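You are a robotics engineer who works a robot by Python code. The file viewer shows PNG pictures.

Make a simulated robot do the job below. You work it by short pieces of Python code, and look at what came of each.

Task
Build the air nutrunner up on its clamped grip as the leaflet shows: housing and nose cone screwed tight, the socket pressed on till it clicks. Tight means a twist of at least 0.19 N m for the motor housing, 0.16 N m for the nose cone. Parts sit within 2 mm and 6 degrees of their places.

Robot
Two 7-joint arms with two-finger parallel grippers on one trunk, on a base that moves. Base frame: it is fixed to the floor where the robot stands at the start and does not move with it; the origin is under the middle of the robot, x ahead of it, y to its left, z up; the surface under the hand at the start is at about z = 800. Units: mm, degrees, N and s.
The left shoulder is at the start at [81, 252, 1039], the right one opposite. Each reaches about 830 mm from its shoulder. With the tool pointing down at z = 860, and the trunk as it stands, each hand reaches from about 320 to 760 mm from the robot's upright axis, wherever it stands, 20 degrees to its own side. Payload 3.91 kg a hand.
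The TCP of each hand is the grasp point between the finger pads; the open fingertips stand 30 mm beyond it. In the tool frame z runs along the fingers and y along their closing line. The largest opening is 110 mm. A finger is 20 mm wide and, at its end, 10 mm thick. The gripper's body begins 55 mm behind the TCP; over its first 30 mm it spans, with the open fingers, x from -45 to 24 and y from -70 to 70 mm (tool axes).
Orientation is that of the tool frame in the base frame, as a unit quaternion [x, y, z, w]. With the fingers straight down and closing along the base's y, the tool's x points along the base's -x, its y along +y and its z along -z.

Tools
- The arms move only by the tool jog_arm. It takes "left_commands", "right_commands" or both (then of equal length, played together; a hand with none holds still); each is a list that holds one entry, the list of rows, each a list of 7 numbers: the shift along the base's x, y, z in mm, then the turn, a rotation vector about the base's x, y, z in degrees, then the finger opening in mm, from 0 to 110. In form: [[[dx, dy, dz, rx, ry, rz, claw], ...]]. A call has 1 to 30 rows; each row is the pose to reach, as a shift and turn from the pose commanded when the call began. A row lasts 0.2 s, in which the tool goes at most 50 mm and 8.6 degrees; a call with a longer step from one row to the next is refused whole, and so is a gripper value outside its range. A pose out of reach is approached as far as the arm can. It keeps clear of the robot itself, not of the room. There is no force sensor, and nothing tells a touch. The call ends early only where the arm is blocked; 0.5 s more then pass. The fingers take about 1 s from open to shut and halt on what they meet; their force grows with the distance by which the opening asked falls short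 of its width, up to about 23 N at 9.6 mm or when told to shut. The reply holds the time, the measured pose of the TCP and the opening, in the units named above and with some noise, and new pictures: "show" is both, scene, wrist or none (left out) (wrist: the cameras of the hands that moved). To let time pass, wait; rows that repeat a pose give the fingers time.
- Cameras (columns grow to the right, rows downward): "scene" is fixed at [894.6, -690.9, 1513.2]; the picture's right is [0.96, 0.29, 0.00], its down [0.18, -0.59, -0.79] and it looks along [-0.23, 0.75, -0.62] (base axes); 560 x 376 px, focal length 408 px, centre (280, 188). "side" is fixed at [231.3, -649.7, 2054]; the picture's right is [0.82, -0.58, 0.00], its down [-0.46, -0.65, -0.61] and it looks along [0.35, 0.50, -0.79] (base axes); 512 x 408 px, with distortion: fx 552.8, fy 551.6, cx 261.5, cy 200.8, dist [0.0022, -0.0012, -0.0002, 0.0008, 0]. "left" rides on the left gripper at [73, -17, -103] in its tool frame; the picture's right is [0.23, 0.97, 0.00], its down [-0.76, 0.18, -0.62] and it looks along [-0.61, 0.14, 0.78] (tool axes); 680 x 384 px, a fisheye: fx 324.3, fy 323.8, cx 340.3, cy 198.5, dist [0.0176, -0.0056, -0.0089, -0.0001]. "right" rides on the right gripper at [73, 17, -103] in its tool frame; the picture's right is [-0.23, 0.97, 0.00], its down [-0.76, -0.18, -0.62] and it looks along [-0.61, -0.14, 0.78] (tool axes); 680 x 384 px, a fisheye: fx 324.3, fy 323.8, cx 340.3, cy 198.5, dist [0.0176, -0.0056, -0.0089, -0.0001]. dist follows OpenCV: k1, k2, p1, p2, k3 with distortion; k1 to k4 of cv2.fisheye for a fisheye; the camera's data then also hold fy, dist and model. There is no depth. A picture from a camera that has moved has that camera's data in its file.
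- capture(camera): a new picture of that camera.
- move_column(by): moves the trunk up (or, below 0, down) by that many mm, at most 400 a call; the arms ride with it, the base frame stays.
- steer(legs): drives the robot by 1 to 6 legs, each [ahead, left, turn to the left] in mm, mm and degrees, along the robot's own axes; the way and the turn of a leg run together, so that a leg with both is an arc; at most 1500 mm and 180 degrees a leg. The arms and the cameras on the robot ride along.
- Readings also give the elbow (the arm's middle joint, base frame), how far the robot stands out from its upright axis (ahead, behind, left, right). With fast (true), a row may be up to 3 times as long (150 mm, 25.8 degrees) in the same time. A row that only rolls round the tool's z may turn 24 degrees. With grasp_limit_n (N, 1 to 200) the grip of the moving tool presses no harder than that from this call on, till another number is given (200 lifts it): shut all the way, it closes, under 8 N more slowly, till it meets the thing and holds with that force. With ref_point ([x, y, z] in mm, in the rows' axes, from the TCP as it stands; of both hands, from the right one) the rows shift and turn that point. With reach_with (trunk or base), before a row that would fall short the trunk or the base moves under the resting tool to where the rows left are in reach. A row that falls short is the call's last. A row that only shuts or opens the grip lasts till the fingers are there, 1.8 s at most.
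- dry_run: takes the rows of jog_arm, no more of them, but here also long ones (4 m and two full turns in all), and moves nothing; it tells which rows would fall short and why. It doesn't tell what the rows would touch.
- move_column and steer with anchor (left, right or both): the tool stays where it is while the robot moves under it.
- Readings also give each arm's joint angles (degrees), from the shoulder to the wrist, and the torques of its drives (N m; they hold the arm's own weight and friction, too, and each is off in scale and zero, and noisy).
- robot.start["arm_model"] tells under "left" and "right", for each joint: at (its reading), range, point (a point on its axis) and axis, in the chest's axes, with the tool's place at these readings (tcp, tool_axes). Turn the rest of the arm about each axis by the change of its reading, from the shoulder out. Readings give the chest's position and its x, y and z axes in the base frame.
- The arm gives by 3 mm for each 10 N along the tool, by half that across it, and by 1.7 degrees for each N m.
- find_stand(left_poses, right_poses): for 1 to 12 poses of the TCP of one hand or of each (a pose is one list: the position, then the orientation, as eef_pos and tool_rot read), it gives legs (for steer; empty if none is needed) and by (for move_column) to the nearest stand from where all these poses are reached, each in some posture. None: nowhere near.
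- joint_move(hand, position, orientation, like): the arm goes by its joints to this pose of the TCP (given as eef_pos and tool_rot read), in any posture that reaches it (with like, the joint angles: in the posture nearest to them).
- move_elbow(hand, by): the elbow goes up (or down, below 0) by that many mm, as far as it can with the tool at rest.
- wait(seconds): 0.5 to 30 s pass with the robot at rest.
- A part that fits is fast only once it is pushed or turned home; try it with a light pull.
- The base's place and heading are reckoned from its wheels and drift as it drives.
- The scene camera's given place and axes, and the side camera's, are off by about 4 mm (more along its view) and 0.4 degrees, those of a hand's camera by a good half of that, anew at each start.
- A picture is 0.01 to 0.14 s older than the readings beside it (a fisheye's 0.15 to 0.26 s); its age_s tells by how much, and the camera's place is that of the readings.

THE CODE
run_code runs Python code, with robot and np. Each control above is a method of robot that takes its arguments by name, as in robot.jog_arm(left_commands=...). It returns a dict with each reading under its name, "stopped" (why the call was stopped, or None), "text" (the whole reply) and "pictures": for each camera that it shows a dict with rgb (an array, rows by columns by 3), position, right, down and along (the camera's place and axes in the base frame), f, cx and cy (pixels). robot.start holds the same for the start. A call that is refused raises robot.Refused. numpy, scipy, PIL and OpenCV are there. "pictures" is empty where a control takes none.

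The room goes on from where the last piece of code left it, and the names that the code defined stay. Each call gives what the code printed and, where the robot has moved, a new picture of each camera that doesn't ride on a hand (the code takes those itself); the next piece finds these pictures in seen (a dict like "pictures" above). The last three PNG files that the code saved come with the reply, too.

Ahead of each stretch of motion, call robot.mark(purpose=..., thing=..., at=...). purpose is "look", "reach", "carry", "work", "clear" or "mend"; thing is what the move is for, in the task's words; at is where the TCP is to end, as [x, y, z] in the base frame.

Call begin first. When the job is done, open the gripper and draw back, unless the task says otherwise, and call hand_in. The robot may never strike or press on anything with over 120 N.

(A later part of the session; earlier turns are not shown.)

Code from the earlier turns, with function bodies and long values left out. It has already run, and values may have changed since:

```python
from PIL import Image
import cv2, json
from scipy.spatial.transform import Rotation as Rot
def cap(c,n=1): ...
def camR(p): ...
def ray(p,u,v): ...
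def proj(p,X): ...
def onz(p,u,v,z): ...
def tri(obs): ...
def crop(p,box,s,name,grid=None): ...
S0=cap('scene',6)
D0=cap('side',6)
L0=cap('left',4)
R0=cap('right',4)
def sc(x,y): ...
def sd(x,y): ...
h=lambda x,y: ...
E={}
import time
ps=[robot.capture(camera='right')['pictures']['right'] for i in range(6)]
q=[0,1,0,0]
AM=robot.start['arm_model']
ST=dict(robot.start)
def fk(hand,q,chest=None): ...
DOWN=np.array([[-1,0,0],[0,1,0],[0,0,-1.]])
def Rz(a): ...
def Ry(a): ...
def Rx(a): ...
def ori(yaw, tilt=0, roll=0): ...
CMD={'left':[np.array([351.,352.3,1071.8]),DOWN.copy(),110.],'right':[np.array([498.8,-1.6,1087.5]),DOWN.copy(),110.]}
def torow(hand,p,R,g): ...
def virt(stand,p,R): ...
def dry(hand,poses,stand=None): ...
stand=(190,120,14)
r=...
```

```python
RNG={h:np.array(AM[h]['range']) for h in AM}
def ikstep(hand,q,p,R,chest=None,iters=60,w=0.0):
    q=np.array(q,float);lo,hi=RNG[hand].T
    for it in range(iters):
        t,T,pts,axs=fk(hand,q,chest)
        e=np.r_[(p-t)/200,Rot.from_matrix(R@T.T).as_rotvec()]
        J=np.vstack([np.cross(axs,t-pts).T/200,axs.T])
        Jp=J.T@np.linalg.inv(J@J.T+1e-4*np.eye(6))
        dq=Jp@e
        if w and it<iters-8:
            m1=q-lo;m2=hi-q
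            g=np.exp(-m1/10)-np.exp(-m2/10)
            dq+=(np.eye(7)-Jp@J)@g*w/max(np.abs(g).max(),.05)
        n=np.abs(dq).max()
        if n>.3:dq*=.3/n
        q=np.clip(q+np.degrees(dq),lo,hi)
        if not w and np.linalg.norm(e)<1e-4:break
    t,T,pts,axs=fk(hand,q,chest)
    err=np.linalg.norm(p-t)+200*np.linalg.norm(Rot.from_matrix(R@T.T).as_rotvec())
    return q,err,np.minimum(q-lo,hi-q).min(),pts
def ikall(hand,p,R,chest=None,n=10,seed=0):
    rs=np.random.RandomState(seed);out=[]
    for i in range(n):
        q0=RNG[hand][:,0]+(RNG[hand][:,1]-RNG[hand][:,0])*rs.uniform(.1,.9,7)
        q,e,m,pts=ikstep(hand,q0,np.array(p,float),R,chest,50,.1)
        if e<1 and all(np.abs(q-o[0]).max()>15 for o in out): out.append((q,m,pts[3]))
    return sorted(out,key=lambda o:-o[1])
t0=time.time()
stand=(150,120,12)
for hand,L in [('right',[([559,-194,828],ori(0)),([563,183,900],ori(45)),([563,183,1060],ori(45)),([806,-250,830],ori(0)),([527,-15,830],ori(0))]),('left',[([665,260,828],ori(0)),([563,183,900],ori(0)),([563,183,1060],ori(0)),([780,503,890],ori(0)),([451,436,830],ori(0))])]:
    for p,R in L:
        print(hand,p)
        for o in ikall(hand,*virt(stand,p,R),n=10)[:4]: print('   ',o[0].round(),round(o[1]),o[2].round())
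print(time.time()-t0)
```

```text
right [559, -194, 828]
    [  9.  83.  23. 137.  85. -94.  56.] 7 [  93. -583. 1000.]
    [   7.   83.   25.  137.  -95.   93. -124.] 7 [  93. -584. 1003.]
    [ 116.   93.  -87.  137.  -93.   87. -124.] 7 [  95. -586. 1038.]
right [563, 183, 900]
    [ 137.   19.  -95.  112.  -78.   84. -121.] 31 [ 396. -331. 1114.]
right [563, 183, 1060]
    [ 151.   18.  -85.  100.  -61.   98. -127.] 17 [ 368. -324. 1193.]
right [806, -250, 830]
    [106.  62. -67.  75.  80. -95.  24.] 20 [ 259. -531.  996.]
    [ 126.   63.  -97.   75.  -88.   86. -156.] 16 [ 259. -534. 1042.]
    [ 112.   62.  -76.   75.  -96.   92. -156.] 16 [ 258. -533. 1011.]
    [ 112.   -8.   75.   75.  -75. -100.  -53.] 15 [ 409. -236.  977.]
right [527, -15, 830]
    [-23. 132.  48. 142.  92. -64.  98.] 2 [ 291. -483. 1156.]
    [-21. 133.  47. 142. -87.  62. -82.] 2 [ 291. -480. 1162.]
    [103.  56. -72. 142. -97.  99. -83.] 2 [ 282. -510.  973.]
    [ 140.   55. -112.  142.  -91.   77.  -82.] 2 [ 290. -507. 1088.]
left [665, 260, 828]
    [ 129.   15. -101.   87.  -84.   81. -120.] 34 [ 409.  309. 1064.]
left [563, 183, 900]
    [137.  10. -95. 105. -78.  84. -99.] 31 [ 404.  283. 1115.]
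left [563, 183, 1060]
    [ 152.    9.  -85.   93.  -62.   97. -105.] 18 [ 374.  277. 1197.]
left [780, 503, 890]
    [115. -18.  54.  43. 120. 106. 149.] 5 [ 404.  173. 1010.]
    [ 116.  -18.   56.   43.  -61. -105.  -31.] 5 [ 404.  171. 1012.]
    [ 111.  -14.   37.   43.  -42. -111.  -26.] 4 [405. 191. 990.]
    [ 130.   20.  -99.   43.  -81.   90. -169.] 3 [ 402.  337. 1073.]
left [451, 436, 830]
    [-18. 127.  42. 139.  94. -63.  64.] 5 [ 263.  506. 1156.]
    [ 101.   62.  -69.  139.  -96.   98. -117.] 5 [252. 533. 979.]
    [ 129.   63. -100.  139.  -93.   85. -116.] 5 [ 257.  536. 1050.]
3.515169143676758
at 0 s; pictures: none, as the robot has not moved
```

```python
for c in [(120,40),(100,40),(140,40),(265,64),(240,125),(160,118)]: print(onz(S0,*c,798))
from scipy.spatial.transform import Slerp
LOG=[]
def meas(hand,r=None):
    r=r or ST
    return np.array(r[hand+'_eef_pos']),Rot.from_quat(r[hand+'_tool_rot']).as_matrix()
def upd(r):
    global ST
    ST={**ST,**{k:v for k,v in r.items() if k!='pictures'}}
    LOG.append({k:v for k,v in r.items() if k not in('pictures','text')})
    if r.get('stopped'): print('STOPPED:',r['stopped'])
    return r
def rep(hand):
    p,R=meas(hand);c=CMD[hand]
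    print(hand,'t',ST['time'],'pos',p,'meas-cmd',(p-c[0]).round(2).tolist(),'drot',np.degrees(Rot.from_matrix(R@c[1].T).as_rotvec()).round(2).tolist(),'open',ST[hand+'_opening'],'q',np.round(ST[hand+'_joint angles']).tolist())
def sync(hand):
    p,R=meas(hand);CMD[hand][0]=p;CMD[hand][1]=R
def plan(hand,wps,v=40,w=7.5,blend=30,vend=None):
    """wps: list of (p,R,g[,v]); None keeps the value. returns rows as absolute poses, corners rounded"""
    P=[CMD[hand][0].copy()];Q=[CMD[hand][1].copy()];G=[CMD[hand][2]];V=[]
    for wp in wps:
        P.append(P[-1] if wp[0] is None else np.array(wp[0],float));Q.append(Q[-1] if wp[1] is None else wp[1]);G.append(G[-1] if wp[2] is None else float(wp[2]));V.append(wp[3] if len(wp)>3 else v)
    dp=[];dq=[];dg=[];dv=[]
    def seg(i,s):
        return P[i]+(P[i+1]-P[i])*s,Rot.from_rotvec(Rot.from_matrix(Q[i+1]@Q[i].T).as_rotvec()*s)*Rot.from_matrix(Q[i]),G[i]+(G[i+1]-G[i])*s
    n=len(V);Ln=[np.linalg.norm(P[i+1]-P[i]) for i in range(n)]
    B=[0]+[min(blend,.45*Ln[i],.45*Ln[i+1]) for i in range(n-1)]+[0]
    for i in range(n):
        for s in np.linspace(0,1,121)[(1 if i else 0):]:
            p,q,g=seg(i,s);d0=s*Ln[i];d1=(1-s)*Ln[i]
            if B[i]>0 and d0<B[i]:
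                u0=(P[i]-P[i-1])/Ln[i-1];u1=(P[i+1]-P[i])/Ln[i];p=p+(u1-u0)*(B[i]-d0)**2/(4*B[i])
            if B[i+1]>0 and d1<B[i+1]:
                u0=(P[i+1]-P[i])/Ln[i];u1=(P[i+2]-P[i+1])/Ln[i+1];p=p+(u1-u0)*(B[i+1]-d1)**2/(4*B[i+1])
            dp.append(p);dq.append(q.as_quat());dg.append(g);dv.append(V[i])
    dp=np.array(dp);dq=Rot.from_quat(dq);dg=np.array(dg);dv=np.array(dv)
    ds=np.linalg.norm(np.diff(dp,axis=0),axis=1);da=np.degrees((dq[1:]*dq[:-1].inv()).magnitude())
    S=np.r_[0,np.cumsum(ds)];mid=(S[1:]+S[:-1])/2
    vv=np.minimum(dv[1:],np.minimum(np.sqrt(2*22*mid)+6,np.sqrt(2*14*(S[-1]-mid))+3))
    dt=np.maximum.reduce([ds/vv,da/w,np.abs(np.diff(dg))/25,np.full(len(ds),1e-6)])
    T=np.r_[0,np.cumsum(dt)];N=max(1,int(np.ceil(T[-1]-1e-3)))
    ts=np.linspace(0,T[-1],N+1)[1:];ts[-1]=T[-1]
    sl=Slerp(T,dq)
    return [(np.array([np.interp(t,T,dp[:,k]) for k in range(3)]),sl(t).as_matrix(),float(np.interp(t,T,dg))) for t in ts]
def play(rows,quiet=False,**kw):
    """rows: dict hand-> list of absolute (p,R,g)"""
    n=max(len(v) for v in rows.values())
    rows={h:list(v)+[v[-1]]*(n-len(v)) for h,v in rows.items()}
    for i in range(0,n,30):
        a={h+'_commands':[[torow(h,*x) for x in v[i:i+30]]] for h,v in rows.items()}
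        r=upd(robot.jog_arm(**a,**kw))
        for h,v in rows.items():
            x=v[i:i+30][-1];CMD[h]=[np.array(x[0],float),x[1].copy(),x[2]]
        if r.get('stopped') or 'short' in r['text']:
            print(r['text']);break
    if not quiet:
        for h in rows:rep(h)
    return r
def go(hand,wps,v=40,w=7.5,blend=30,**kw):
    return play({hand:plan(hand,wps,v,w,blend)},**kw)
def check(hand,wps,**kw):
    rows=plan(hand,wps,**kw);idx=np.unique(np.linspace(0,len(rows)-1,min(30,len(rows))).round().astype(int))
    r=robot.dry_run(**{hand+'_commands':[[torow(hand,*rows[i]) for i in idx]]});print(len(rows),'rows;',r['text'])
    q=ST[hand+'_joint angles']
    return r
robot.mark(purpose='reach',thing='the bench, to have the clamped grip and the parts in reach',at=[621,195,1087])
r=upd(robot.steer(legs=[[138,98,10]]));print(r['text'])
sync('left');sync('right')
R1=cap('right',4);L1=cap('left',4)
crop(R1,(0,0,680,384),2,'a.png',40);crop(L1,(0,0,680,384),2,'b.png',40)
```

```text
[-549.8 1136.7  798. ]
[-650.5 1105.7  798. ]
[-449.1 1167.7  798. ]
[ 287.7 1045.4  798. ]
[386.2 481.1 798. ]
[ 89.9 443.5 798. ]
time: 1.9
left_eef_pos: [415.9, 521.9, 1071.5]
left_tool_rot: [-0.087, 0.996, 0.0, 0.0]
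left_opening: 109.9
left_joint angles: [26.7, 114.4, 38.1, 121.6, -53.1, 100.4, -135.1]
left_joint torques: [7.41, 9.85, 6.92, -4.59, 0.08, 0.14, -0.14]
left_elbow: [158.0, 673.3, 1189.6]
right_eef_pos: [622.4, 198.6, 1087.1]
right_tool_rot: [-0.087, 0.996, 0.001, 0.001]
right_opening: 110.1
right_joint angles: [139.7, 6.1, -69.2, 75.6, -78.9, 115.2, -105.0]
right_joint torques: [17.76, 1.82, 7.76, -0.94, -0.09, -0.05, 0.03]
right_elbow: [568.5, -74.6, 1142.9]
trunk travel left (down, up): [-300.0, 214.0]
robot x, y, heading: [132.2, 115.8, 10.0]
stands out: [544.0, 315.0, 627.0, 333.0]
chest position: [195.2, 123.2, 1049.7]
chest axes: [[0.8201, 0.1437, -0.5539], [-0.1728, 0.985, -0.0003], [0.5455, 0.096, 0.8326]]
at 2 s; pictures: scene, side, a.png, b.png
```

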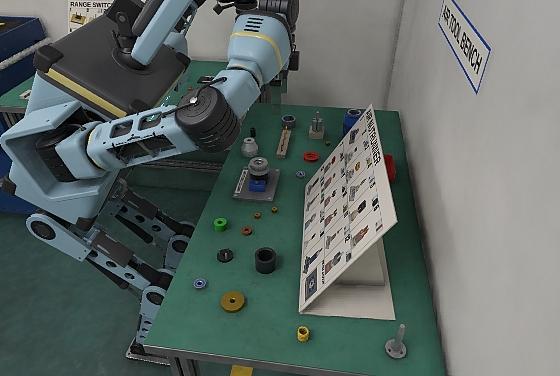

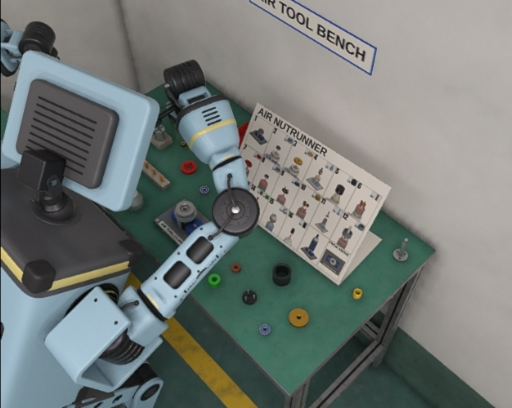

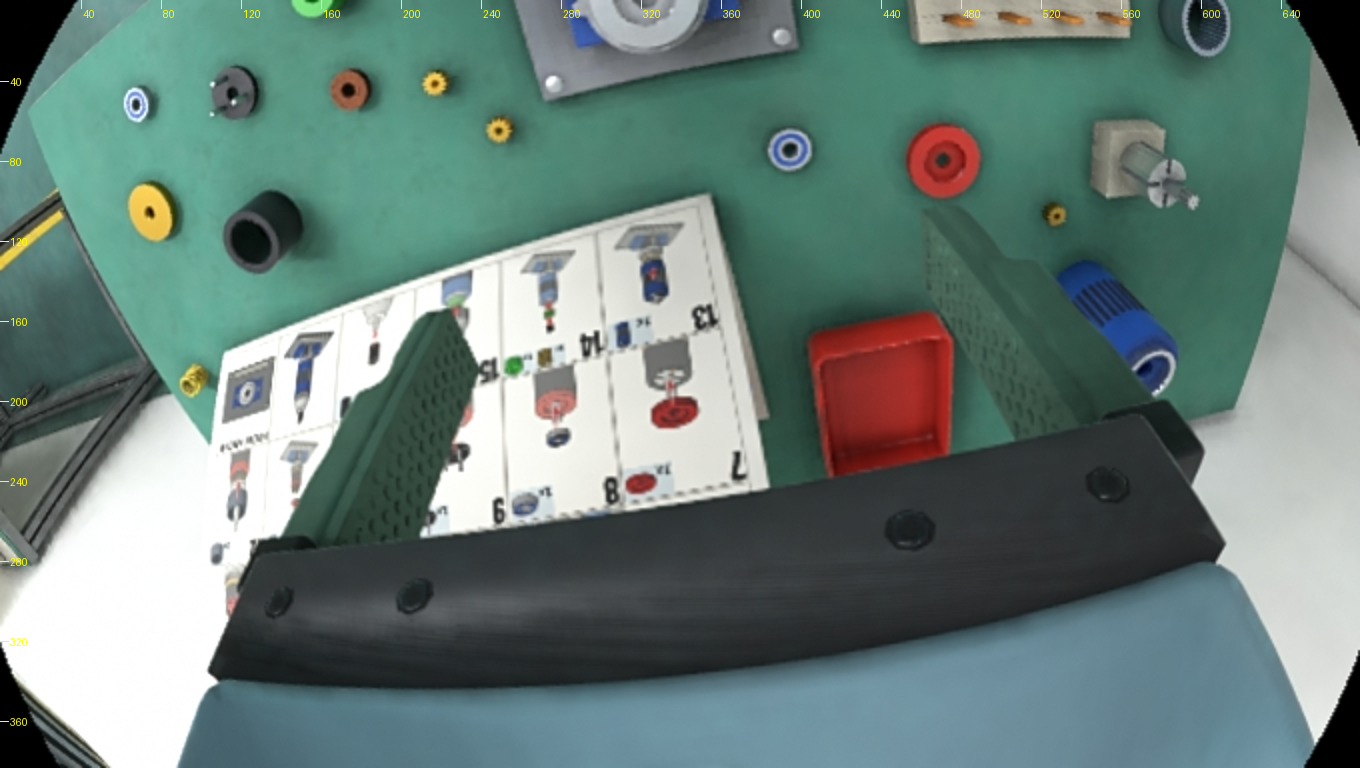

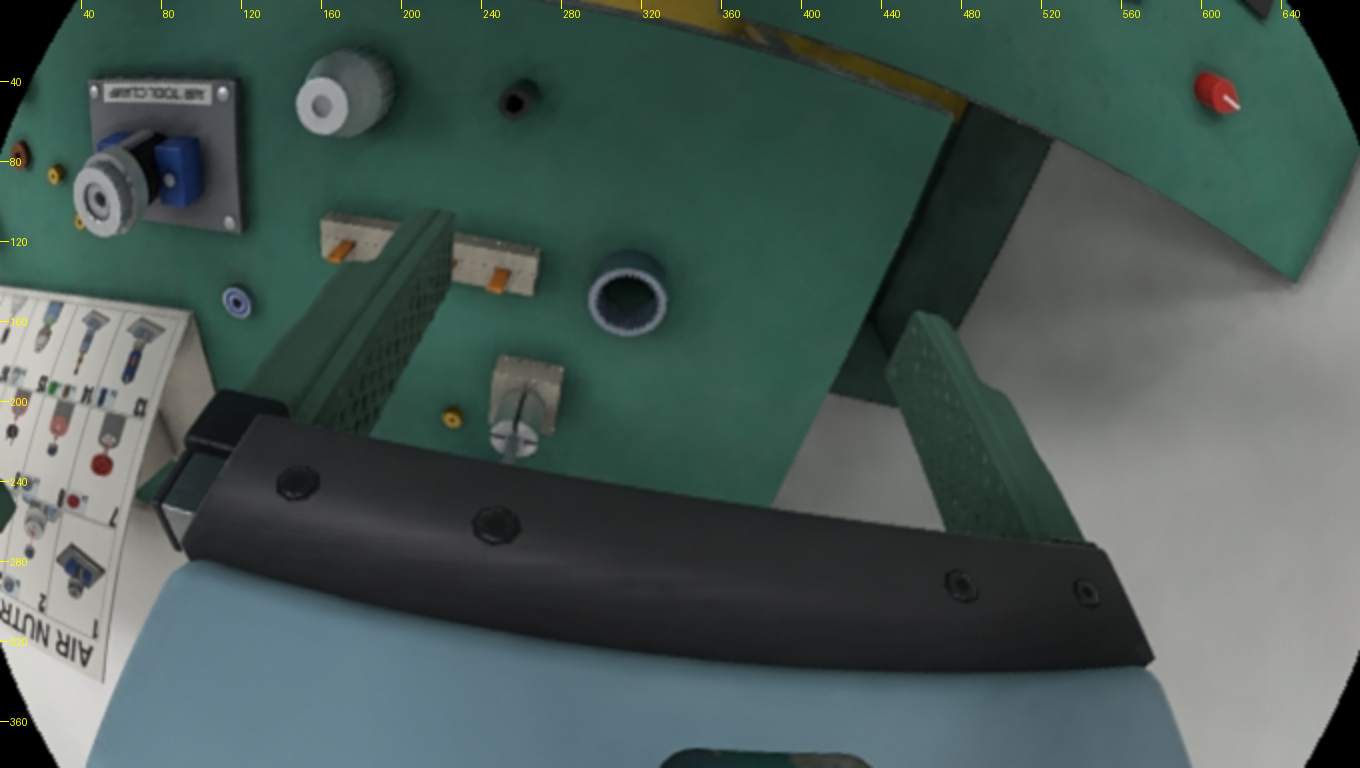

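```python
def cam_in_tool(hand,p,r=None):
    t,T=meas(hand,r);return T.T@(p['position']-t),T.T@camR(p)
np.set_printoptions(precision=4)
for hand,a,b in [('right',R0,R1),('left',L0,L1)]:
    print(cam_in_tool(hand,a,robot.start));print(cam_in_tool(hand,b))
np.set_printoptions(precision=1)
CT={'right':cam_in_tool('right',R1),'left':cam_in_tool('left',L1)}
BL=np.array([693,206,800.]);BR=np.array([785,-203,800.]);TL=np.array([843,241,1066.])
def leaf(a,b): return BL+(BR-BL)*a+(TL-BL)*b
from scipy.optimize import least_squares
def lookpose(hand,X,d,dirv,px=(350,125)):
    dirv=np.array(dirv,float);dirv/=np.linalg.norm(dirv)
    pc={'right':R1,'left':L1}[hand]
    rt=CT[hand][1]@(camR(pc).T@ray(pc,*px))
    s=least_squares(lambda x:ori(*x)@rt-dirv,[0,20]).x
    R=ori(*s);return X-d*dirv-R@CT[hand][0],R,s
nv=np.array([np.cos(np.radians(12.7))*np.sin(np.radians(58)),np.sin(np.radians(12.7))*np.sin(np.radians(58)),-np.cos(np.radians(58))])
V1=lookpose('right',leaf(.3,.56),215,nv);V2=lookpose('right',leaf(.72,.56),215,nv)
print(V1[0],V1[2],V2[0],V2[2])
N=np.cross(BR-BL,TL-BL);N/=np.linalg.norm(N);print(N)
for V in (V1,V2):
    for pt in [(-10,60,30),(-10,-60,30),(-45,70,-55),(-45,-70,-55),(-60,70,-130),(-60,-70,-130),(-60,0,-200)]:
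        print(round((V[0]+V[1]@pt-BL)@N),end=' ')
    print()
check('right',[(V1[0],V1[1],None),(V2[0],V2[1],None),([559,-194,900],ori(0),50),([559,-194,828],ori(0),50)])
```

```text
(array([  73.6,   18.7, -101.6]), array([[-0.2293, -0.761 , -0.6068],
       [ 0.9734, -0.1792, -0.143 ],
       [ 0.0001, -0.6235,  0.7819]]))
(array([  72.8264,   17.8191, -102.9258]), array([[-0.2276, -0.7618, -0.6065],
       [ 0.9737, -0.1758, -0.1447],
       [ 0.0036, -0.6235,  0.7818]]))
(array([  73.9   ,  -15.6058, -102.869 ]), array([[ 0.2282, -0.7615, -0.6066],
       [ 0.9736,  0.177 ,  0.1441],
       [-0.0023, -0.6235,  0.7818]]))
(array([  73.354 ,  -15.8218, -103.8   ]), array([[ 0.2285, -0.7607, -0.6076],
       [ 0.9735,  0.1799,  0.141 ],
       [ 0.002 , -0.6237,  0.7817]]))
[ 743.5   81.2 1015.4] [17.6 32.6] [ 782.1  -90.6 1015.4] [17.6 32.6]
[-0.8 -0.2  0.5]
62 53 122 112 182 172 239 
62 53 122 112 182 172 239 
19 rows; every row is in reach
at 2 s; pictures: scene, side
```

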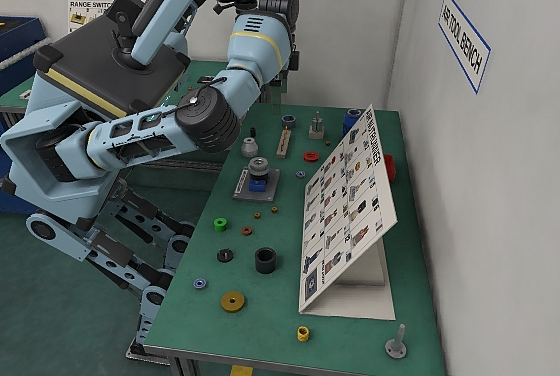

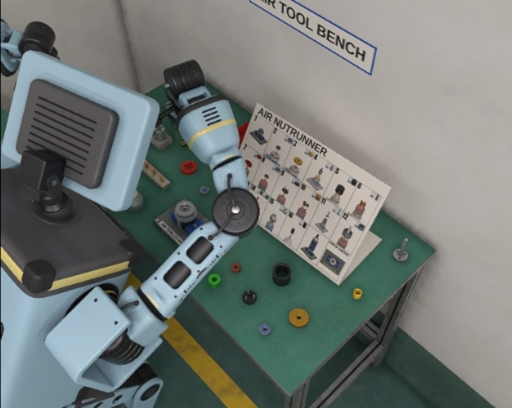

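```python
np.set_printoptions(precision=4)
for p in (R0,R1,L0,L1): print(p['position'],p['right'],p['down'],p['along'])
np.set_printoptions(precision=1)
robot.mark(purpose='look',thing='leaflet',at=V1[0].tolist())
r=go('right',[(V1[0],V1[1],None)])
A1=cap('right',8)
def rect(p,a0,a1,b0,b1,s,name):
    W=np.linalg.norm(BR-BL);H=np.linalg.norm(TL-BL)
    a=np.linspace(a0,a1,int((a1-a0)*W*s));b=np.linspace(b1,b0,int((b1-b0)*H*s))
    X=BL+(BR-BL)*a[None,:,None]+(TL-BL)*b[:,None,None]
    uv=proj(p,X).astype(np.float32)
    im=cv2.remap(p['rgb'],uv[...,0],uv[...,1],cv2.INTER_CUBIC)
    Image.fromarray(im).save(name)
rect(A1,-.02,.7,.15,.95,5,'a.png')
crop(A1,(0,0,680,384),2,'b.png',40)
```

```text
[ 425.2   17.1 1189.1] [ 0.2293  0.9734 -0.0001] [ 0.761  -0.1792  0.6234] [ 0.6069 -0.143  -0.7819]
[ 547.4  203.3 1189.9] [ 0.0554  0.9985 -0.0013] [ 0.7796 -0.0424  0.6249] [ 0.6238 -0.0356 -0.7807]
[ 277.1  336.9 1174.7] [-0.2283  0.9736  0.0004] [0.7614 0.1782 0.6231] [ 0.6066  0.1425 -0.7821]
[ 346.4  493.6 1175.3] [-0.3938  0.9191 -0.0021] [0.718  0.309  0.6237] [ 0.5739  0.2442 -0.7817]
right t 3.5 pos [ 745.7   80.4 1016.6] meas-cmd [2.24, -0.76, 1.17] drot [-0.14, 0.01, 0.1] open 110.1 q [137.0, 35.0, -84.0, 102.0, -104.0, 85.0, -121.0]
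at 3 s; pictures: scene, side, a.png, b.png
```

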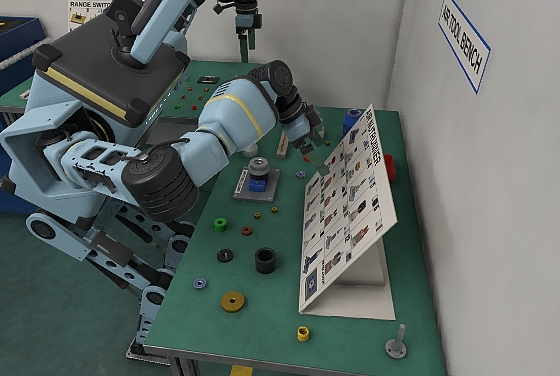

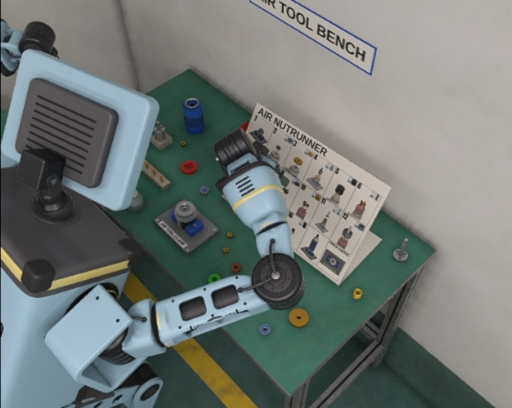

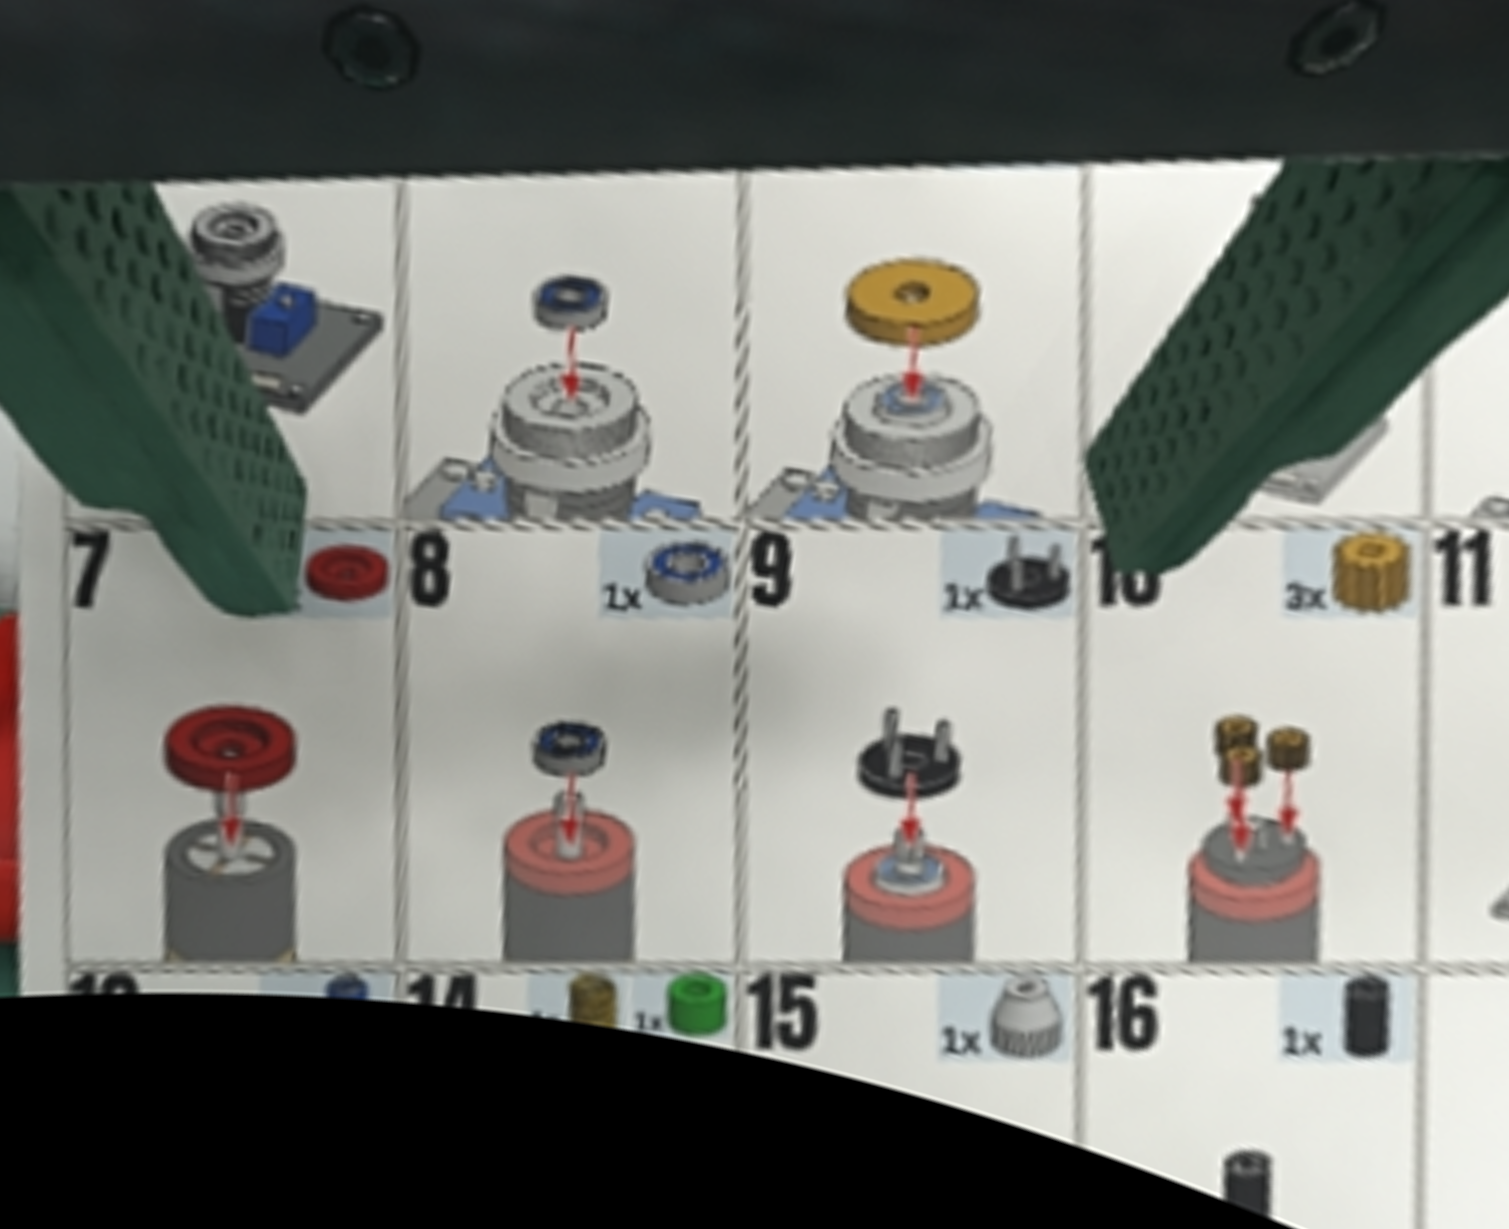

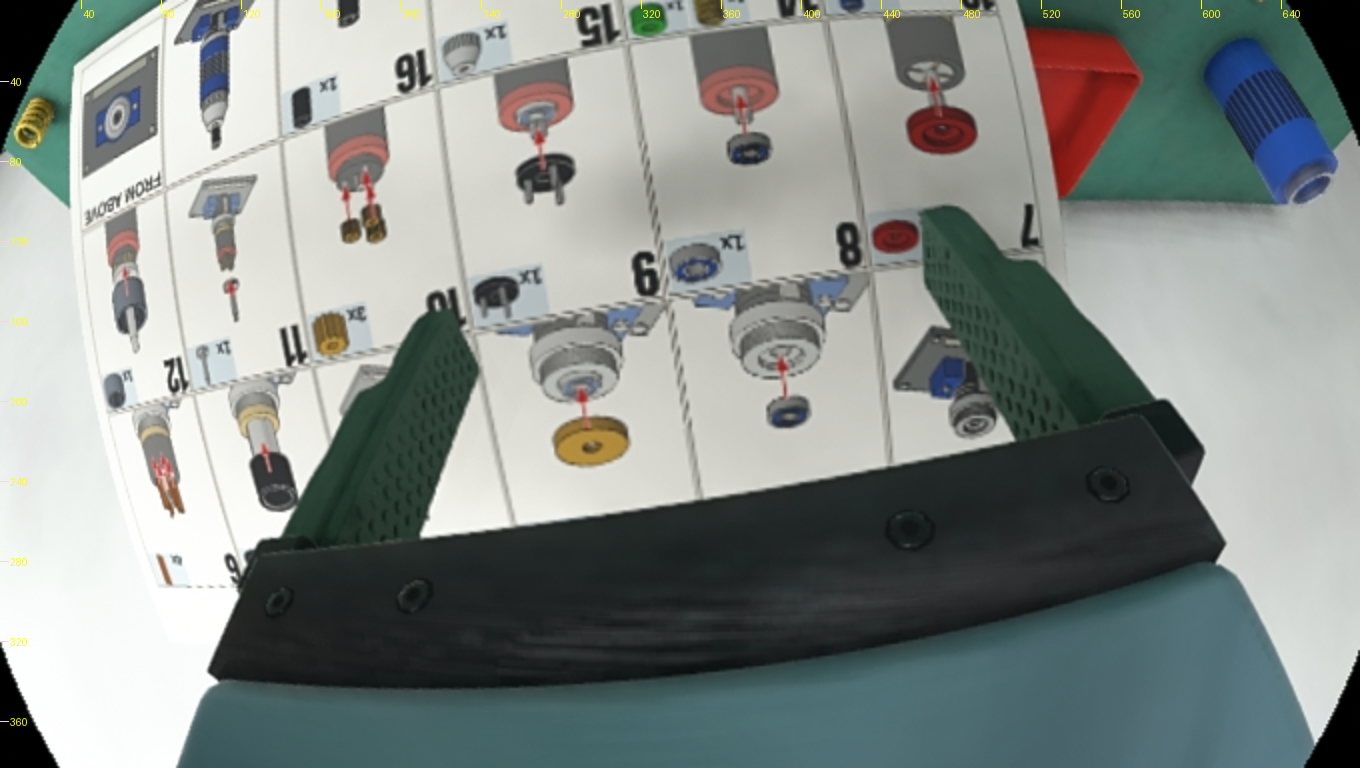

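```python
V2=lookpose('right',leaf(.75,.58),215,nv)
robot.mark(purpose='look',thing='leaflet',at=V2[0].tolist())
r=go('right',[(V2[0],V2[1],None)])
A2=cap('right',8)
rect(A2,.42,1.02,.25,.9,6,'a.png')
crop(A2,(0,0,680,384),2,'b.png',40)
```

```text
right t 5.0 pos [ 790.5 -103.7 1023. ] meas-cmd [2.64, -1.51, 2.25] drot [-0.09, 0.16, 0.23] open 110.1 q [134.0, 58.0, -80.0, 99.0, -99.0, 81.0, -146.0]
at 5 s; pictures: scene, side, a.png, b.png
```

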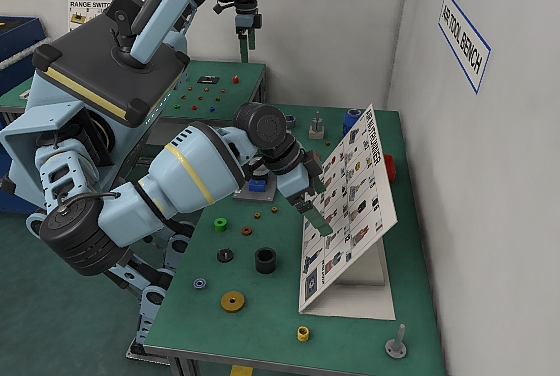

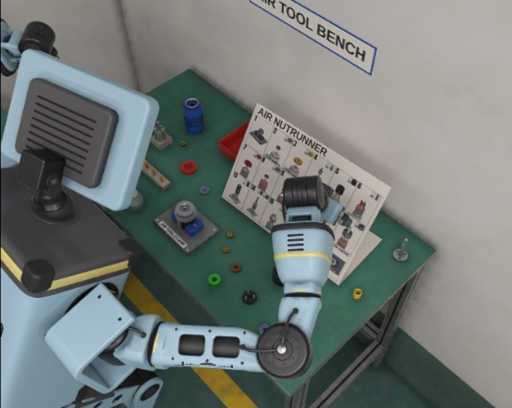

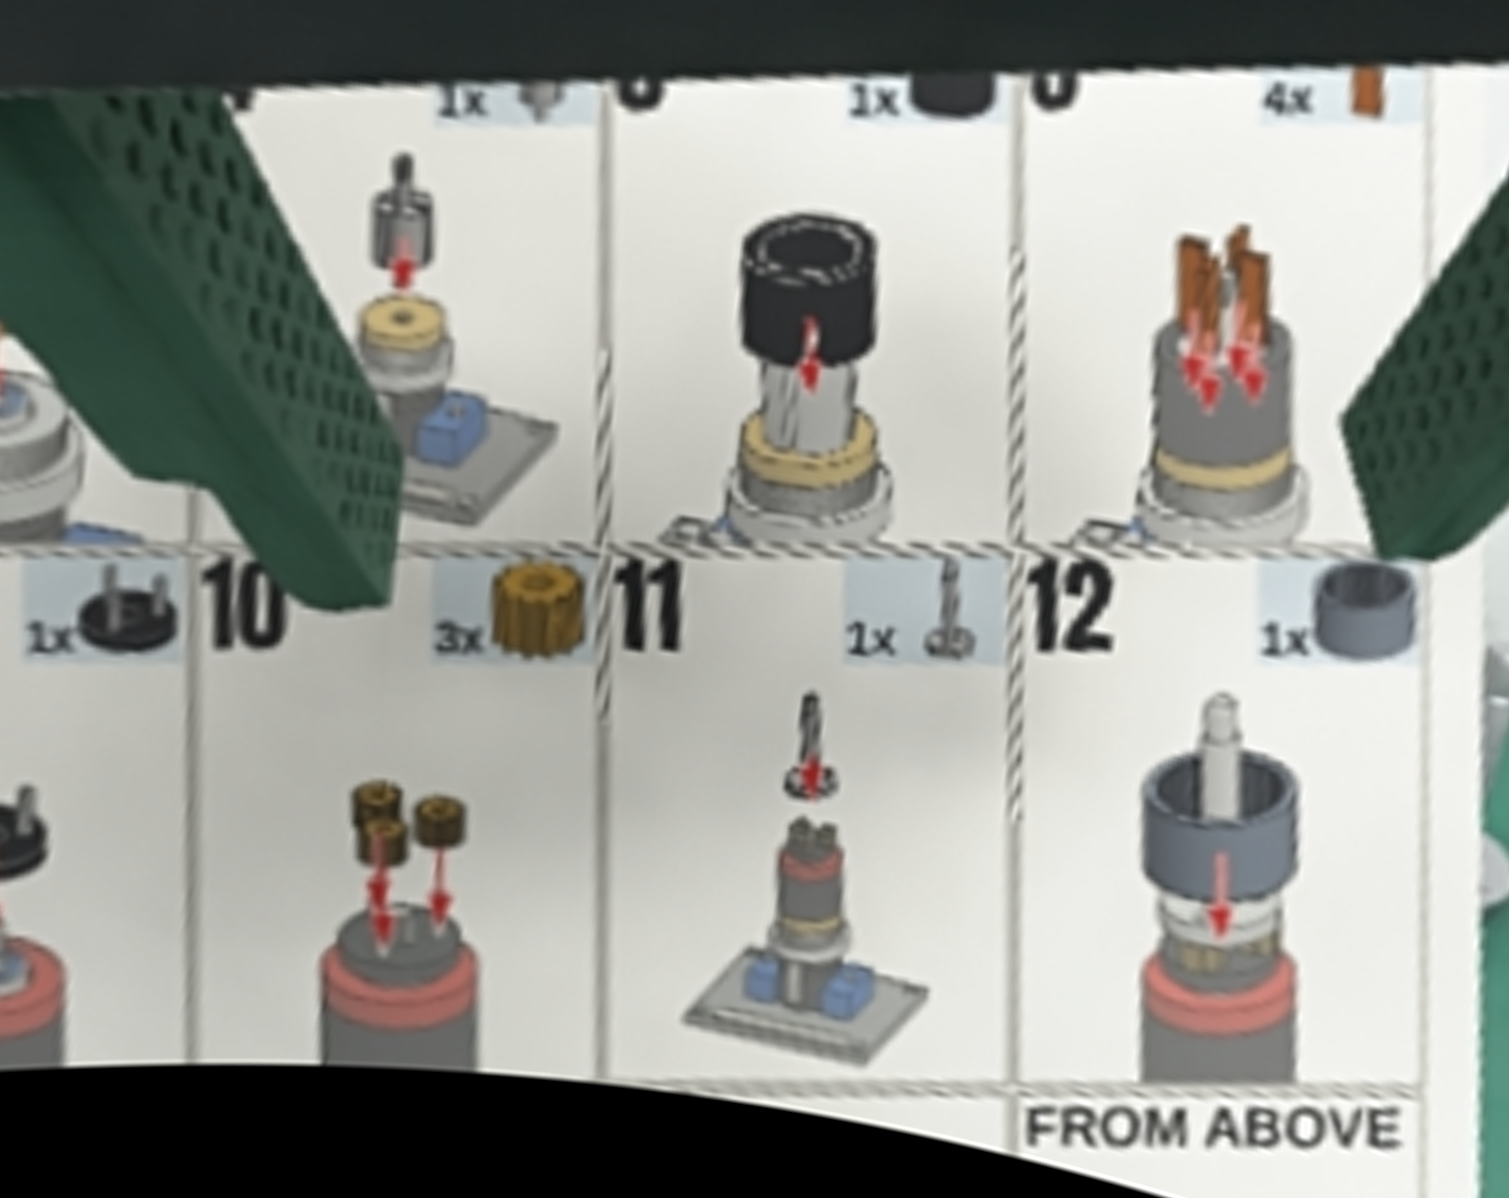

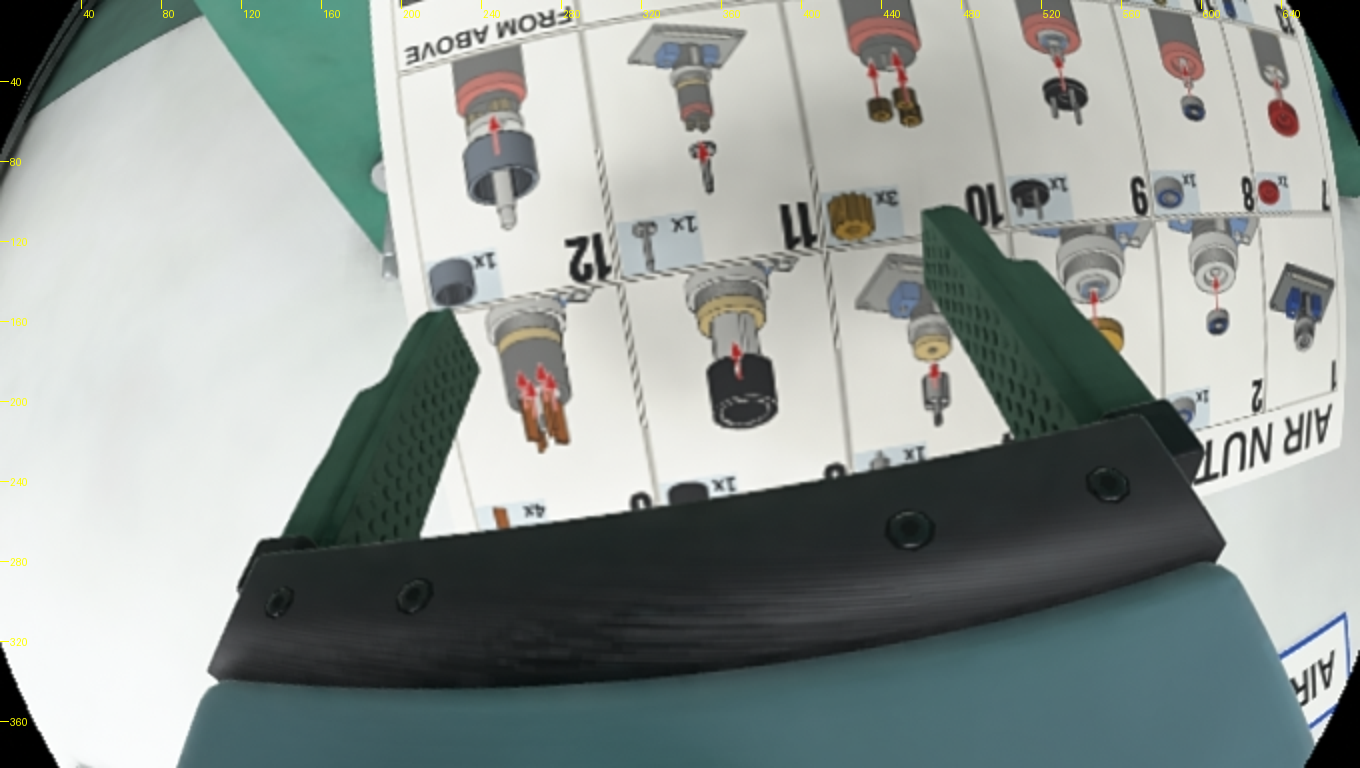

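```python
np.set_printoptions(precision=4)
print(A2['position'],A2['right'],A2['along'], ST['robot x, y, heading'],ST['chest position'])
for i in range(2):
    r=upd(robot.wait(seconds=.5));p=cap('right')
    print(r['right_eef_pos'],r['right_tool_rot'],r['right_joint angles'],r['robot x, y, heading'],r['chest position'],p['position'],p['right'],p['along'],fk('right',r['right_joint angles'])[0])
print(CMD['right'][0])
np.set_printoptions(precision=1)
rect(R1,-.02,.7,-.02,.35,5,'a.png')
rect(A1,.45,1.02,-.02,.35,5,'b.png')
```

```text
[ 672.9 -124.1 1069.7] [-0.1136  0.9861  0.1211] [ 0.9306  0.1483 -0.3344] [132.5, 116.1, 10.0] [192.8, 124.5, 1051.9]
[790.4, -103.4, 1022.7] [-0.148, 0.949, 0.043, 0.276] [134.0, 57.9, -79.6, 99.2, -99.4, 81.3, -146.0] [132.5, 116.1, 10.0] [192.8, 124.6, 1051.9] [ 672.9 -122.9 1070.4] [-0.1117  0.9865  0.1195] [ 0.9308  0.146  -0.3352] [ 787.9819 -103.0797 1022.4236]
[790.3, -103.2, 1022.8] [-0.148, 0.949, 0.043, 0.276] [134.0, 57.9, -79.6, 99.2, -99.4, 81.3, -146.0] [132.5, 116.1, 10.0] [192.8, 124.6, 1051.9] [ 672.9 -122.7 1070.5] [-0.1118  0.9865  0.1196] [ 0.9309  0.1462 -0.335 ] [ 787.9819 -103.0797 1022.4236]
[ 787.8601 -102.1878 1020.752 ]
at 6 s; pictures: scene, side, a.png, b.png
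```

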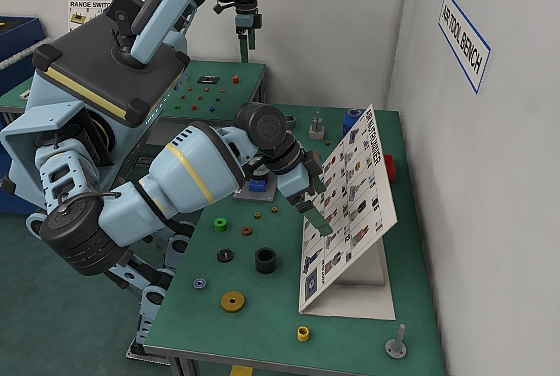

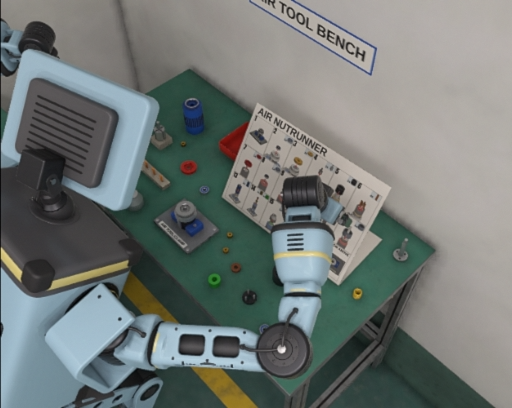

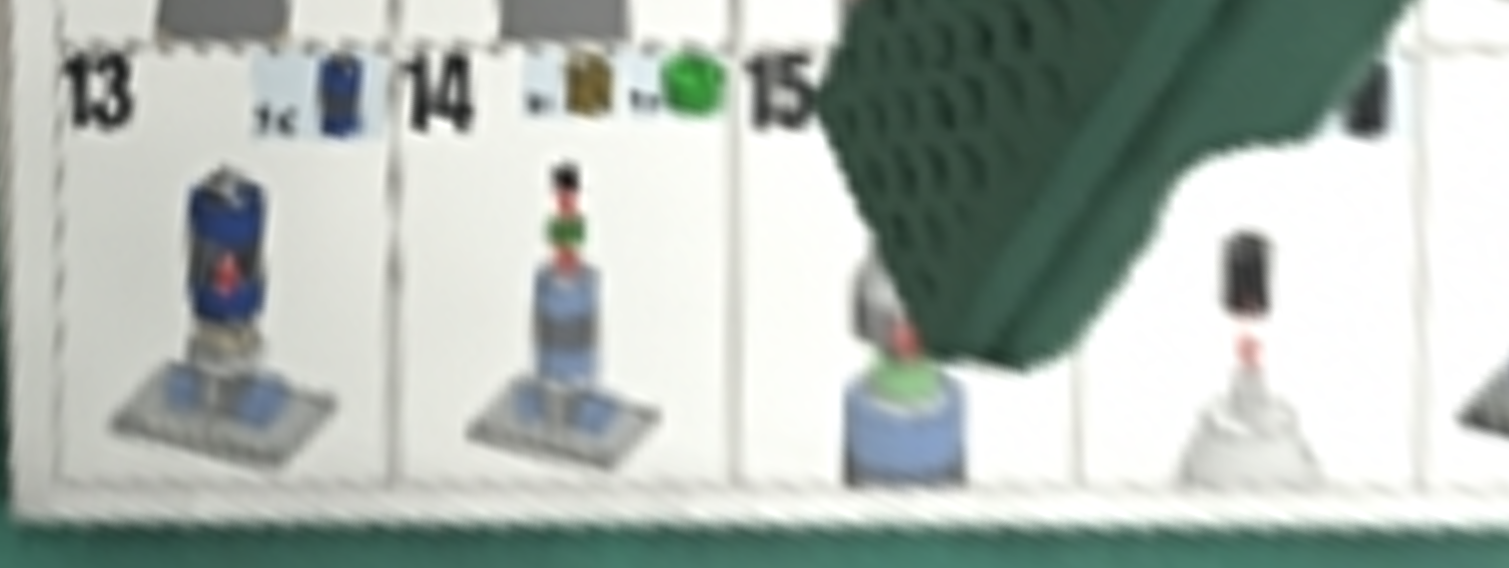

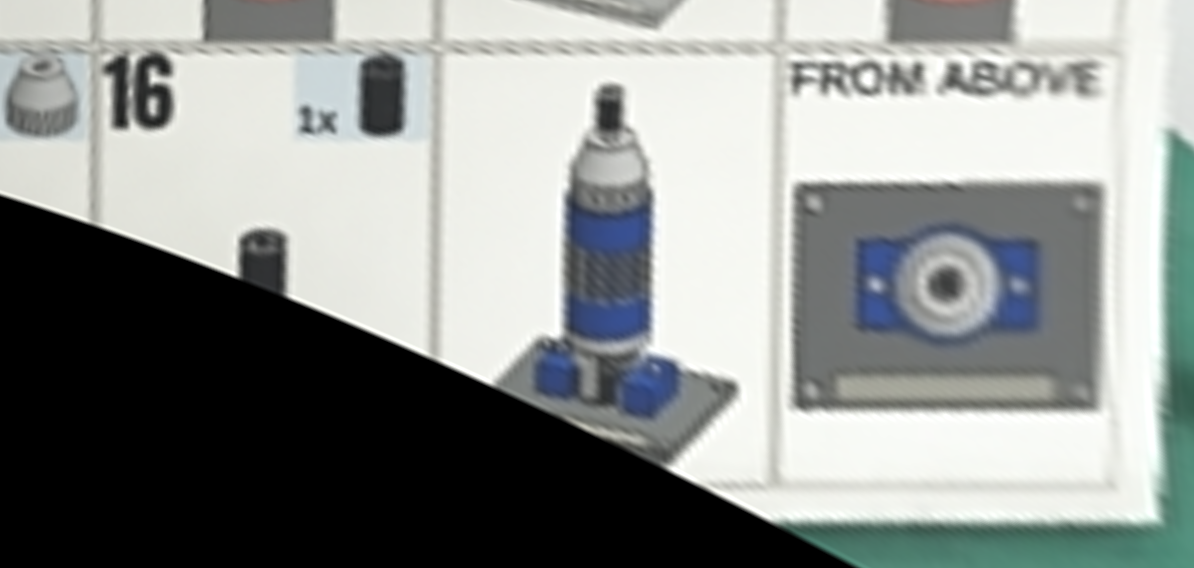

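```python
np.set_printoptions(precision=4)
print(cam_in_tool('right',p))
np.set_printoptions(precision=1)
X,e=tri([(R0,*h(420,248)),(R1,*h(136,104))]) if False else tri([(R0,420/2-.5,248/2-.5),(R1,136/2-.5,104/2-.5)]);print(X,e)
print(onz(R1,136/2-.5,104/2-.5,804),onz(R0,420/2-.5,248/2-.5,804))
sync('right')
robot.mark(purpose='reach',thing='rear bearing',at=[558,-194,832])
r=go('right',[([640,-170,960],ori(5,8),70,45),([558,-194,885],ori(0),50,45)],blend=60)
def shot(c,n=6):
    time.sleep(.3)
    return cap(c,n)
B1=shot('right')
print(B1['position'],B1['age_s'])
crop(B1,(0,0,680,384),2,'b.png',40)
```

```text
(array([  73.814 ,   17.1678, -103.4169]), array([[-0.2278, -0.762 , -0.6063],
       [ 0.9737, -0.1763, -0.1442],
       [ 0.003 , -0.6232,  0.7821]]))
[ 558.3 -199.8  800.1] [array([-0.2,  0.8]), array([ 0.3, -0.7])]
[ 559.1 -196.9  804. ] [ 555.9 -196.7  804. ]
right t 8.3 pos [ 555.9 -193.   884.1] meas-cmd [-2.1, 1.0, -0.9] drot [-0.11, -0.23, -0.11] open 50.3 q [128.0, 85.0, -87.0, 133.0, -85.0, 95.0, -122.0]
[ 484.6 -174.6  986.3] 0.226
at 8 s; pictures: scene, side, b.png
```

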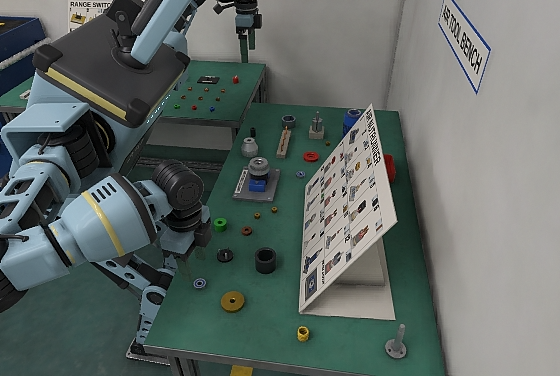

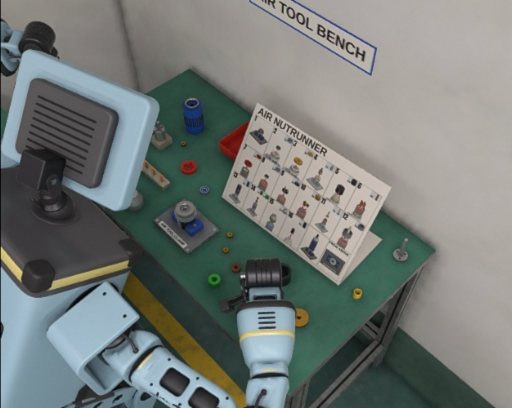

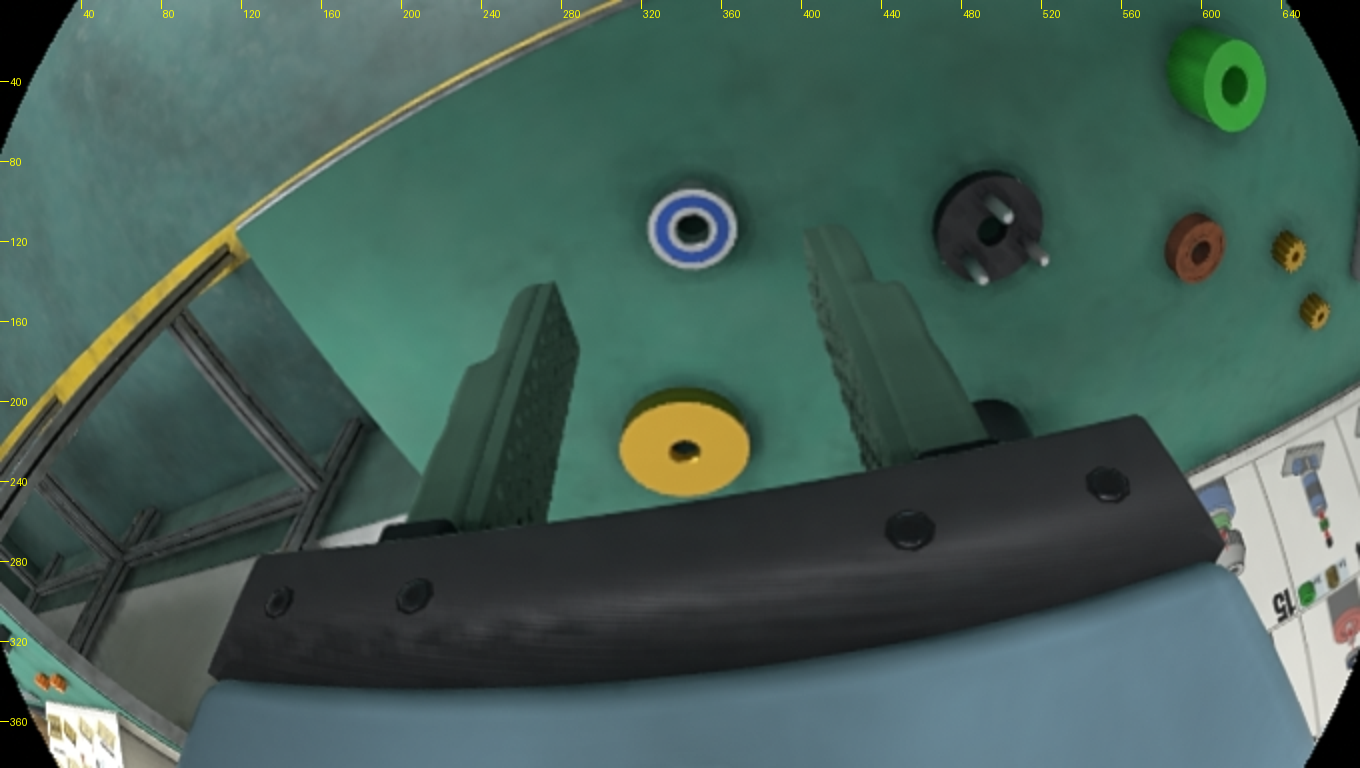

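```python
np.set_printoptions(precision=4)
print(ST['robot x, y, heading'],ST['chest position'],ST['right_joint angles'])
p=cap('right');print(p['position'],p['right'],p['along'])
for i in range(2):
    r=upd(robot.wait(seconds=.5));p=cap('right')
    print(r['time'],r['right_eef_pos'],r['right_tool_rot'],r['right_joint angles'],r['robot x, y, heading'],r['chest position'],p['position'],p['right'],p['along'],fk('right',r['right_joint angles'])[0],cam_in_tool('right',p)[0])
np.set_printoptions(precision=1)
B1=cap('right',8)
crop(B1,(220,70,480,260),5,'a.png',20)
crop(A2,(160,70,560,280),4,'b.png',20)
```

```text
[132.6, 116.1, 10.0] [194.4, 122.7, 1050.8] [127.7, 85.1, -87.4, 133.0, -85.4, 94.8, -121.8]
[ 484.6 -174.6  986.3] [ 0.2303  0.9731 -0.0021] [ 0.6106 -0.1461 -0.7783]
8.8 [556.1, -193.0, 884.2] [0.001, 1.0, -0.001, 0.002] [127.7, 85.0, -87.4, 132.9, -85.4, 94.8, -121.8] [132.5, 116.1, 10.0] [194.4, 122.7, 1050.8] [ 484.7 -174.6  986.4] [ 0.2303  0.9731 -0.002 ] [ 0.6108 -0.1461 -0.7782] [ 556.8062 -193.2793  883.2181] [  71.027    18.0529 -102.5213]
9.3 [556.1, -193.0, 884.2] [0.001, 1.0, -0.001, 0.002] [127.7, 85.0, -87.4, 132.9, -85.4, 94.8, -121.8] [132.5, 116.1, 10.0] [194.4, 122.7, 1050.8] [ 484.8 -174.5  986.4] [ 0.2301  0.9731 -0.002 ] [ 0.6109 -0.146  -0.7781] [ 556.8062 -193.2793  883.2181] [  70.9272   18.1531 -102.5211]
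at 9 s; pictures: scene, side, a.png, b.png
```

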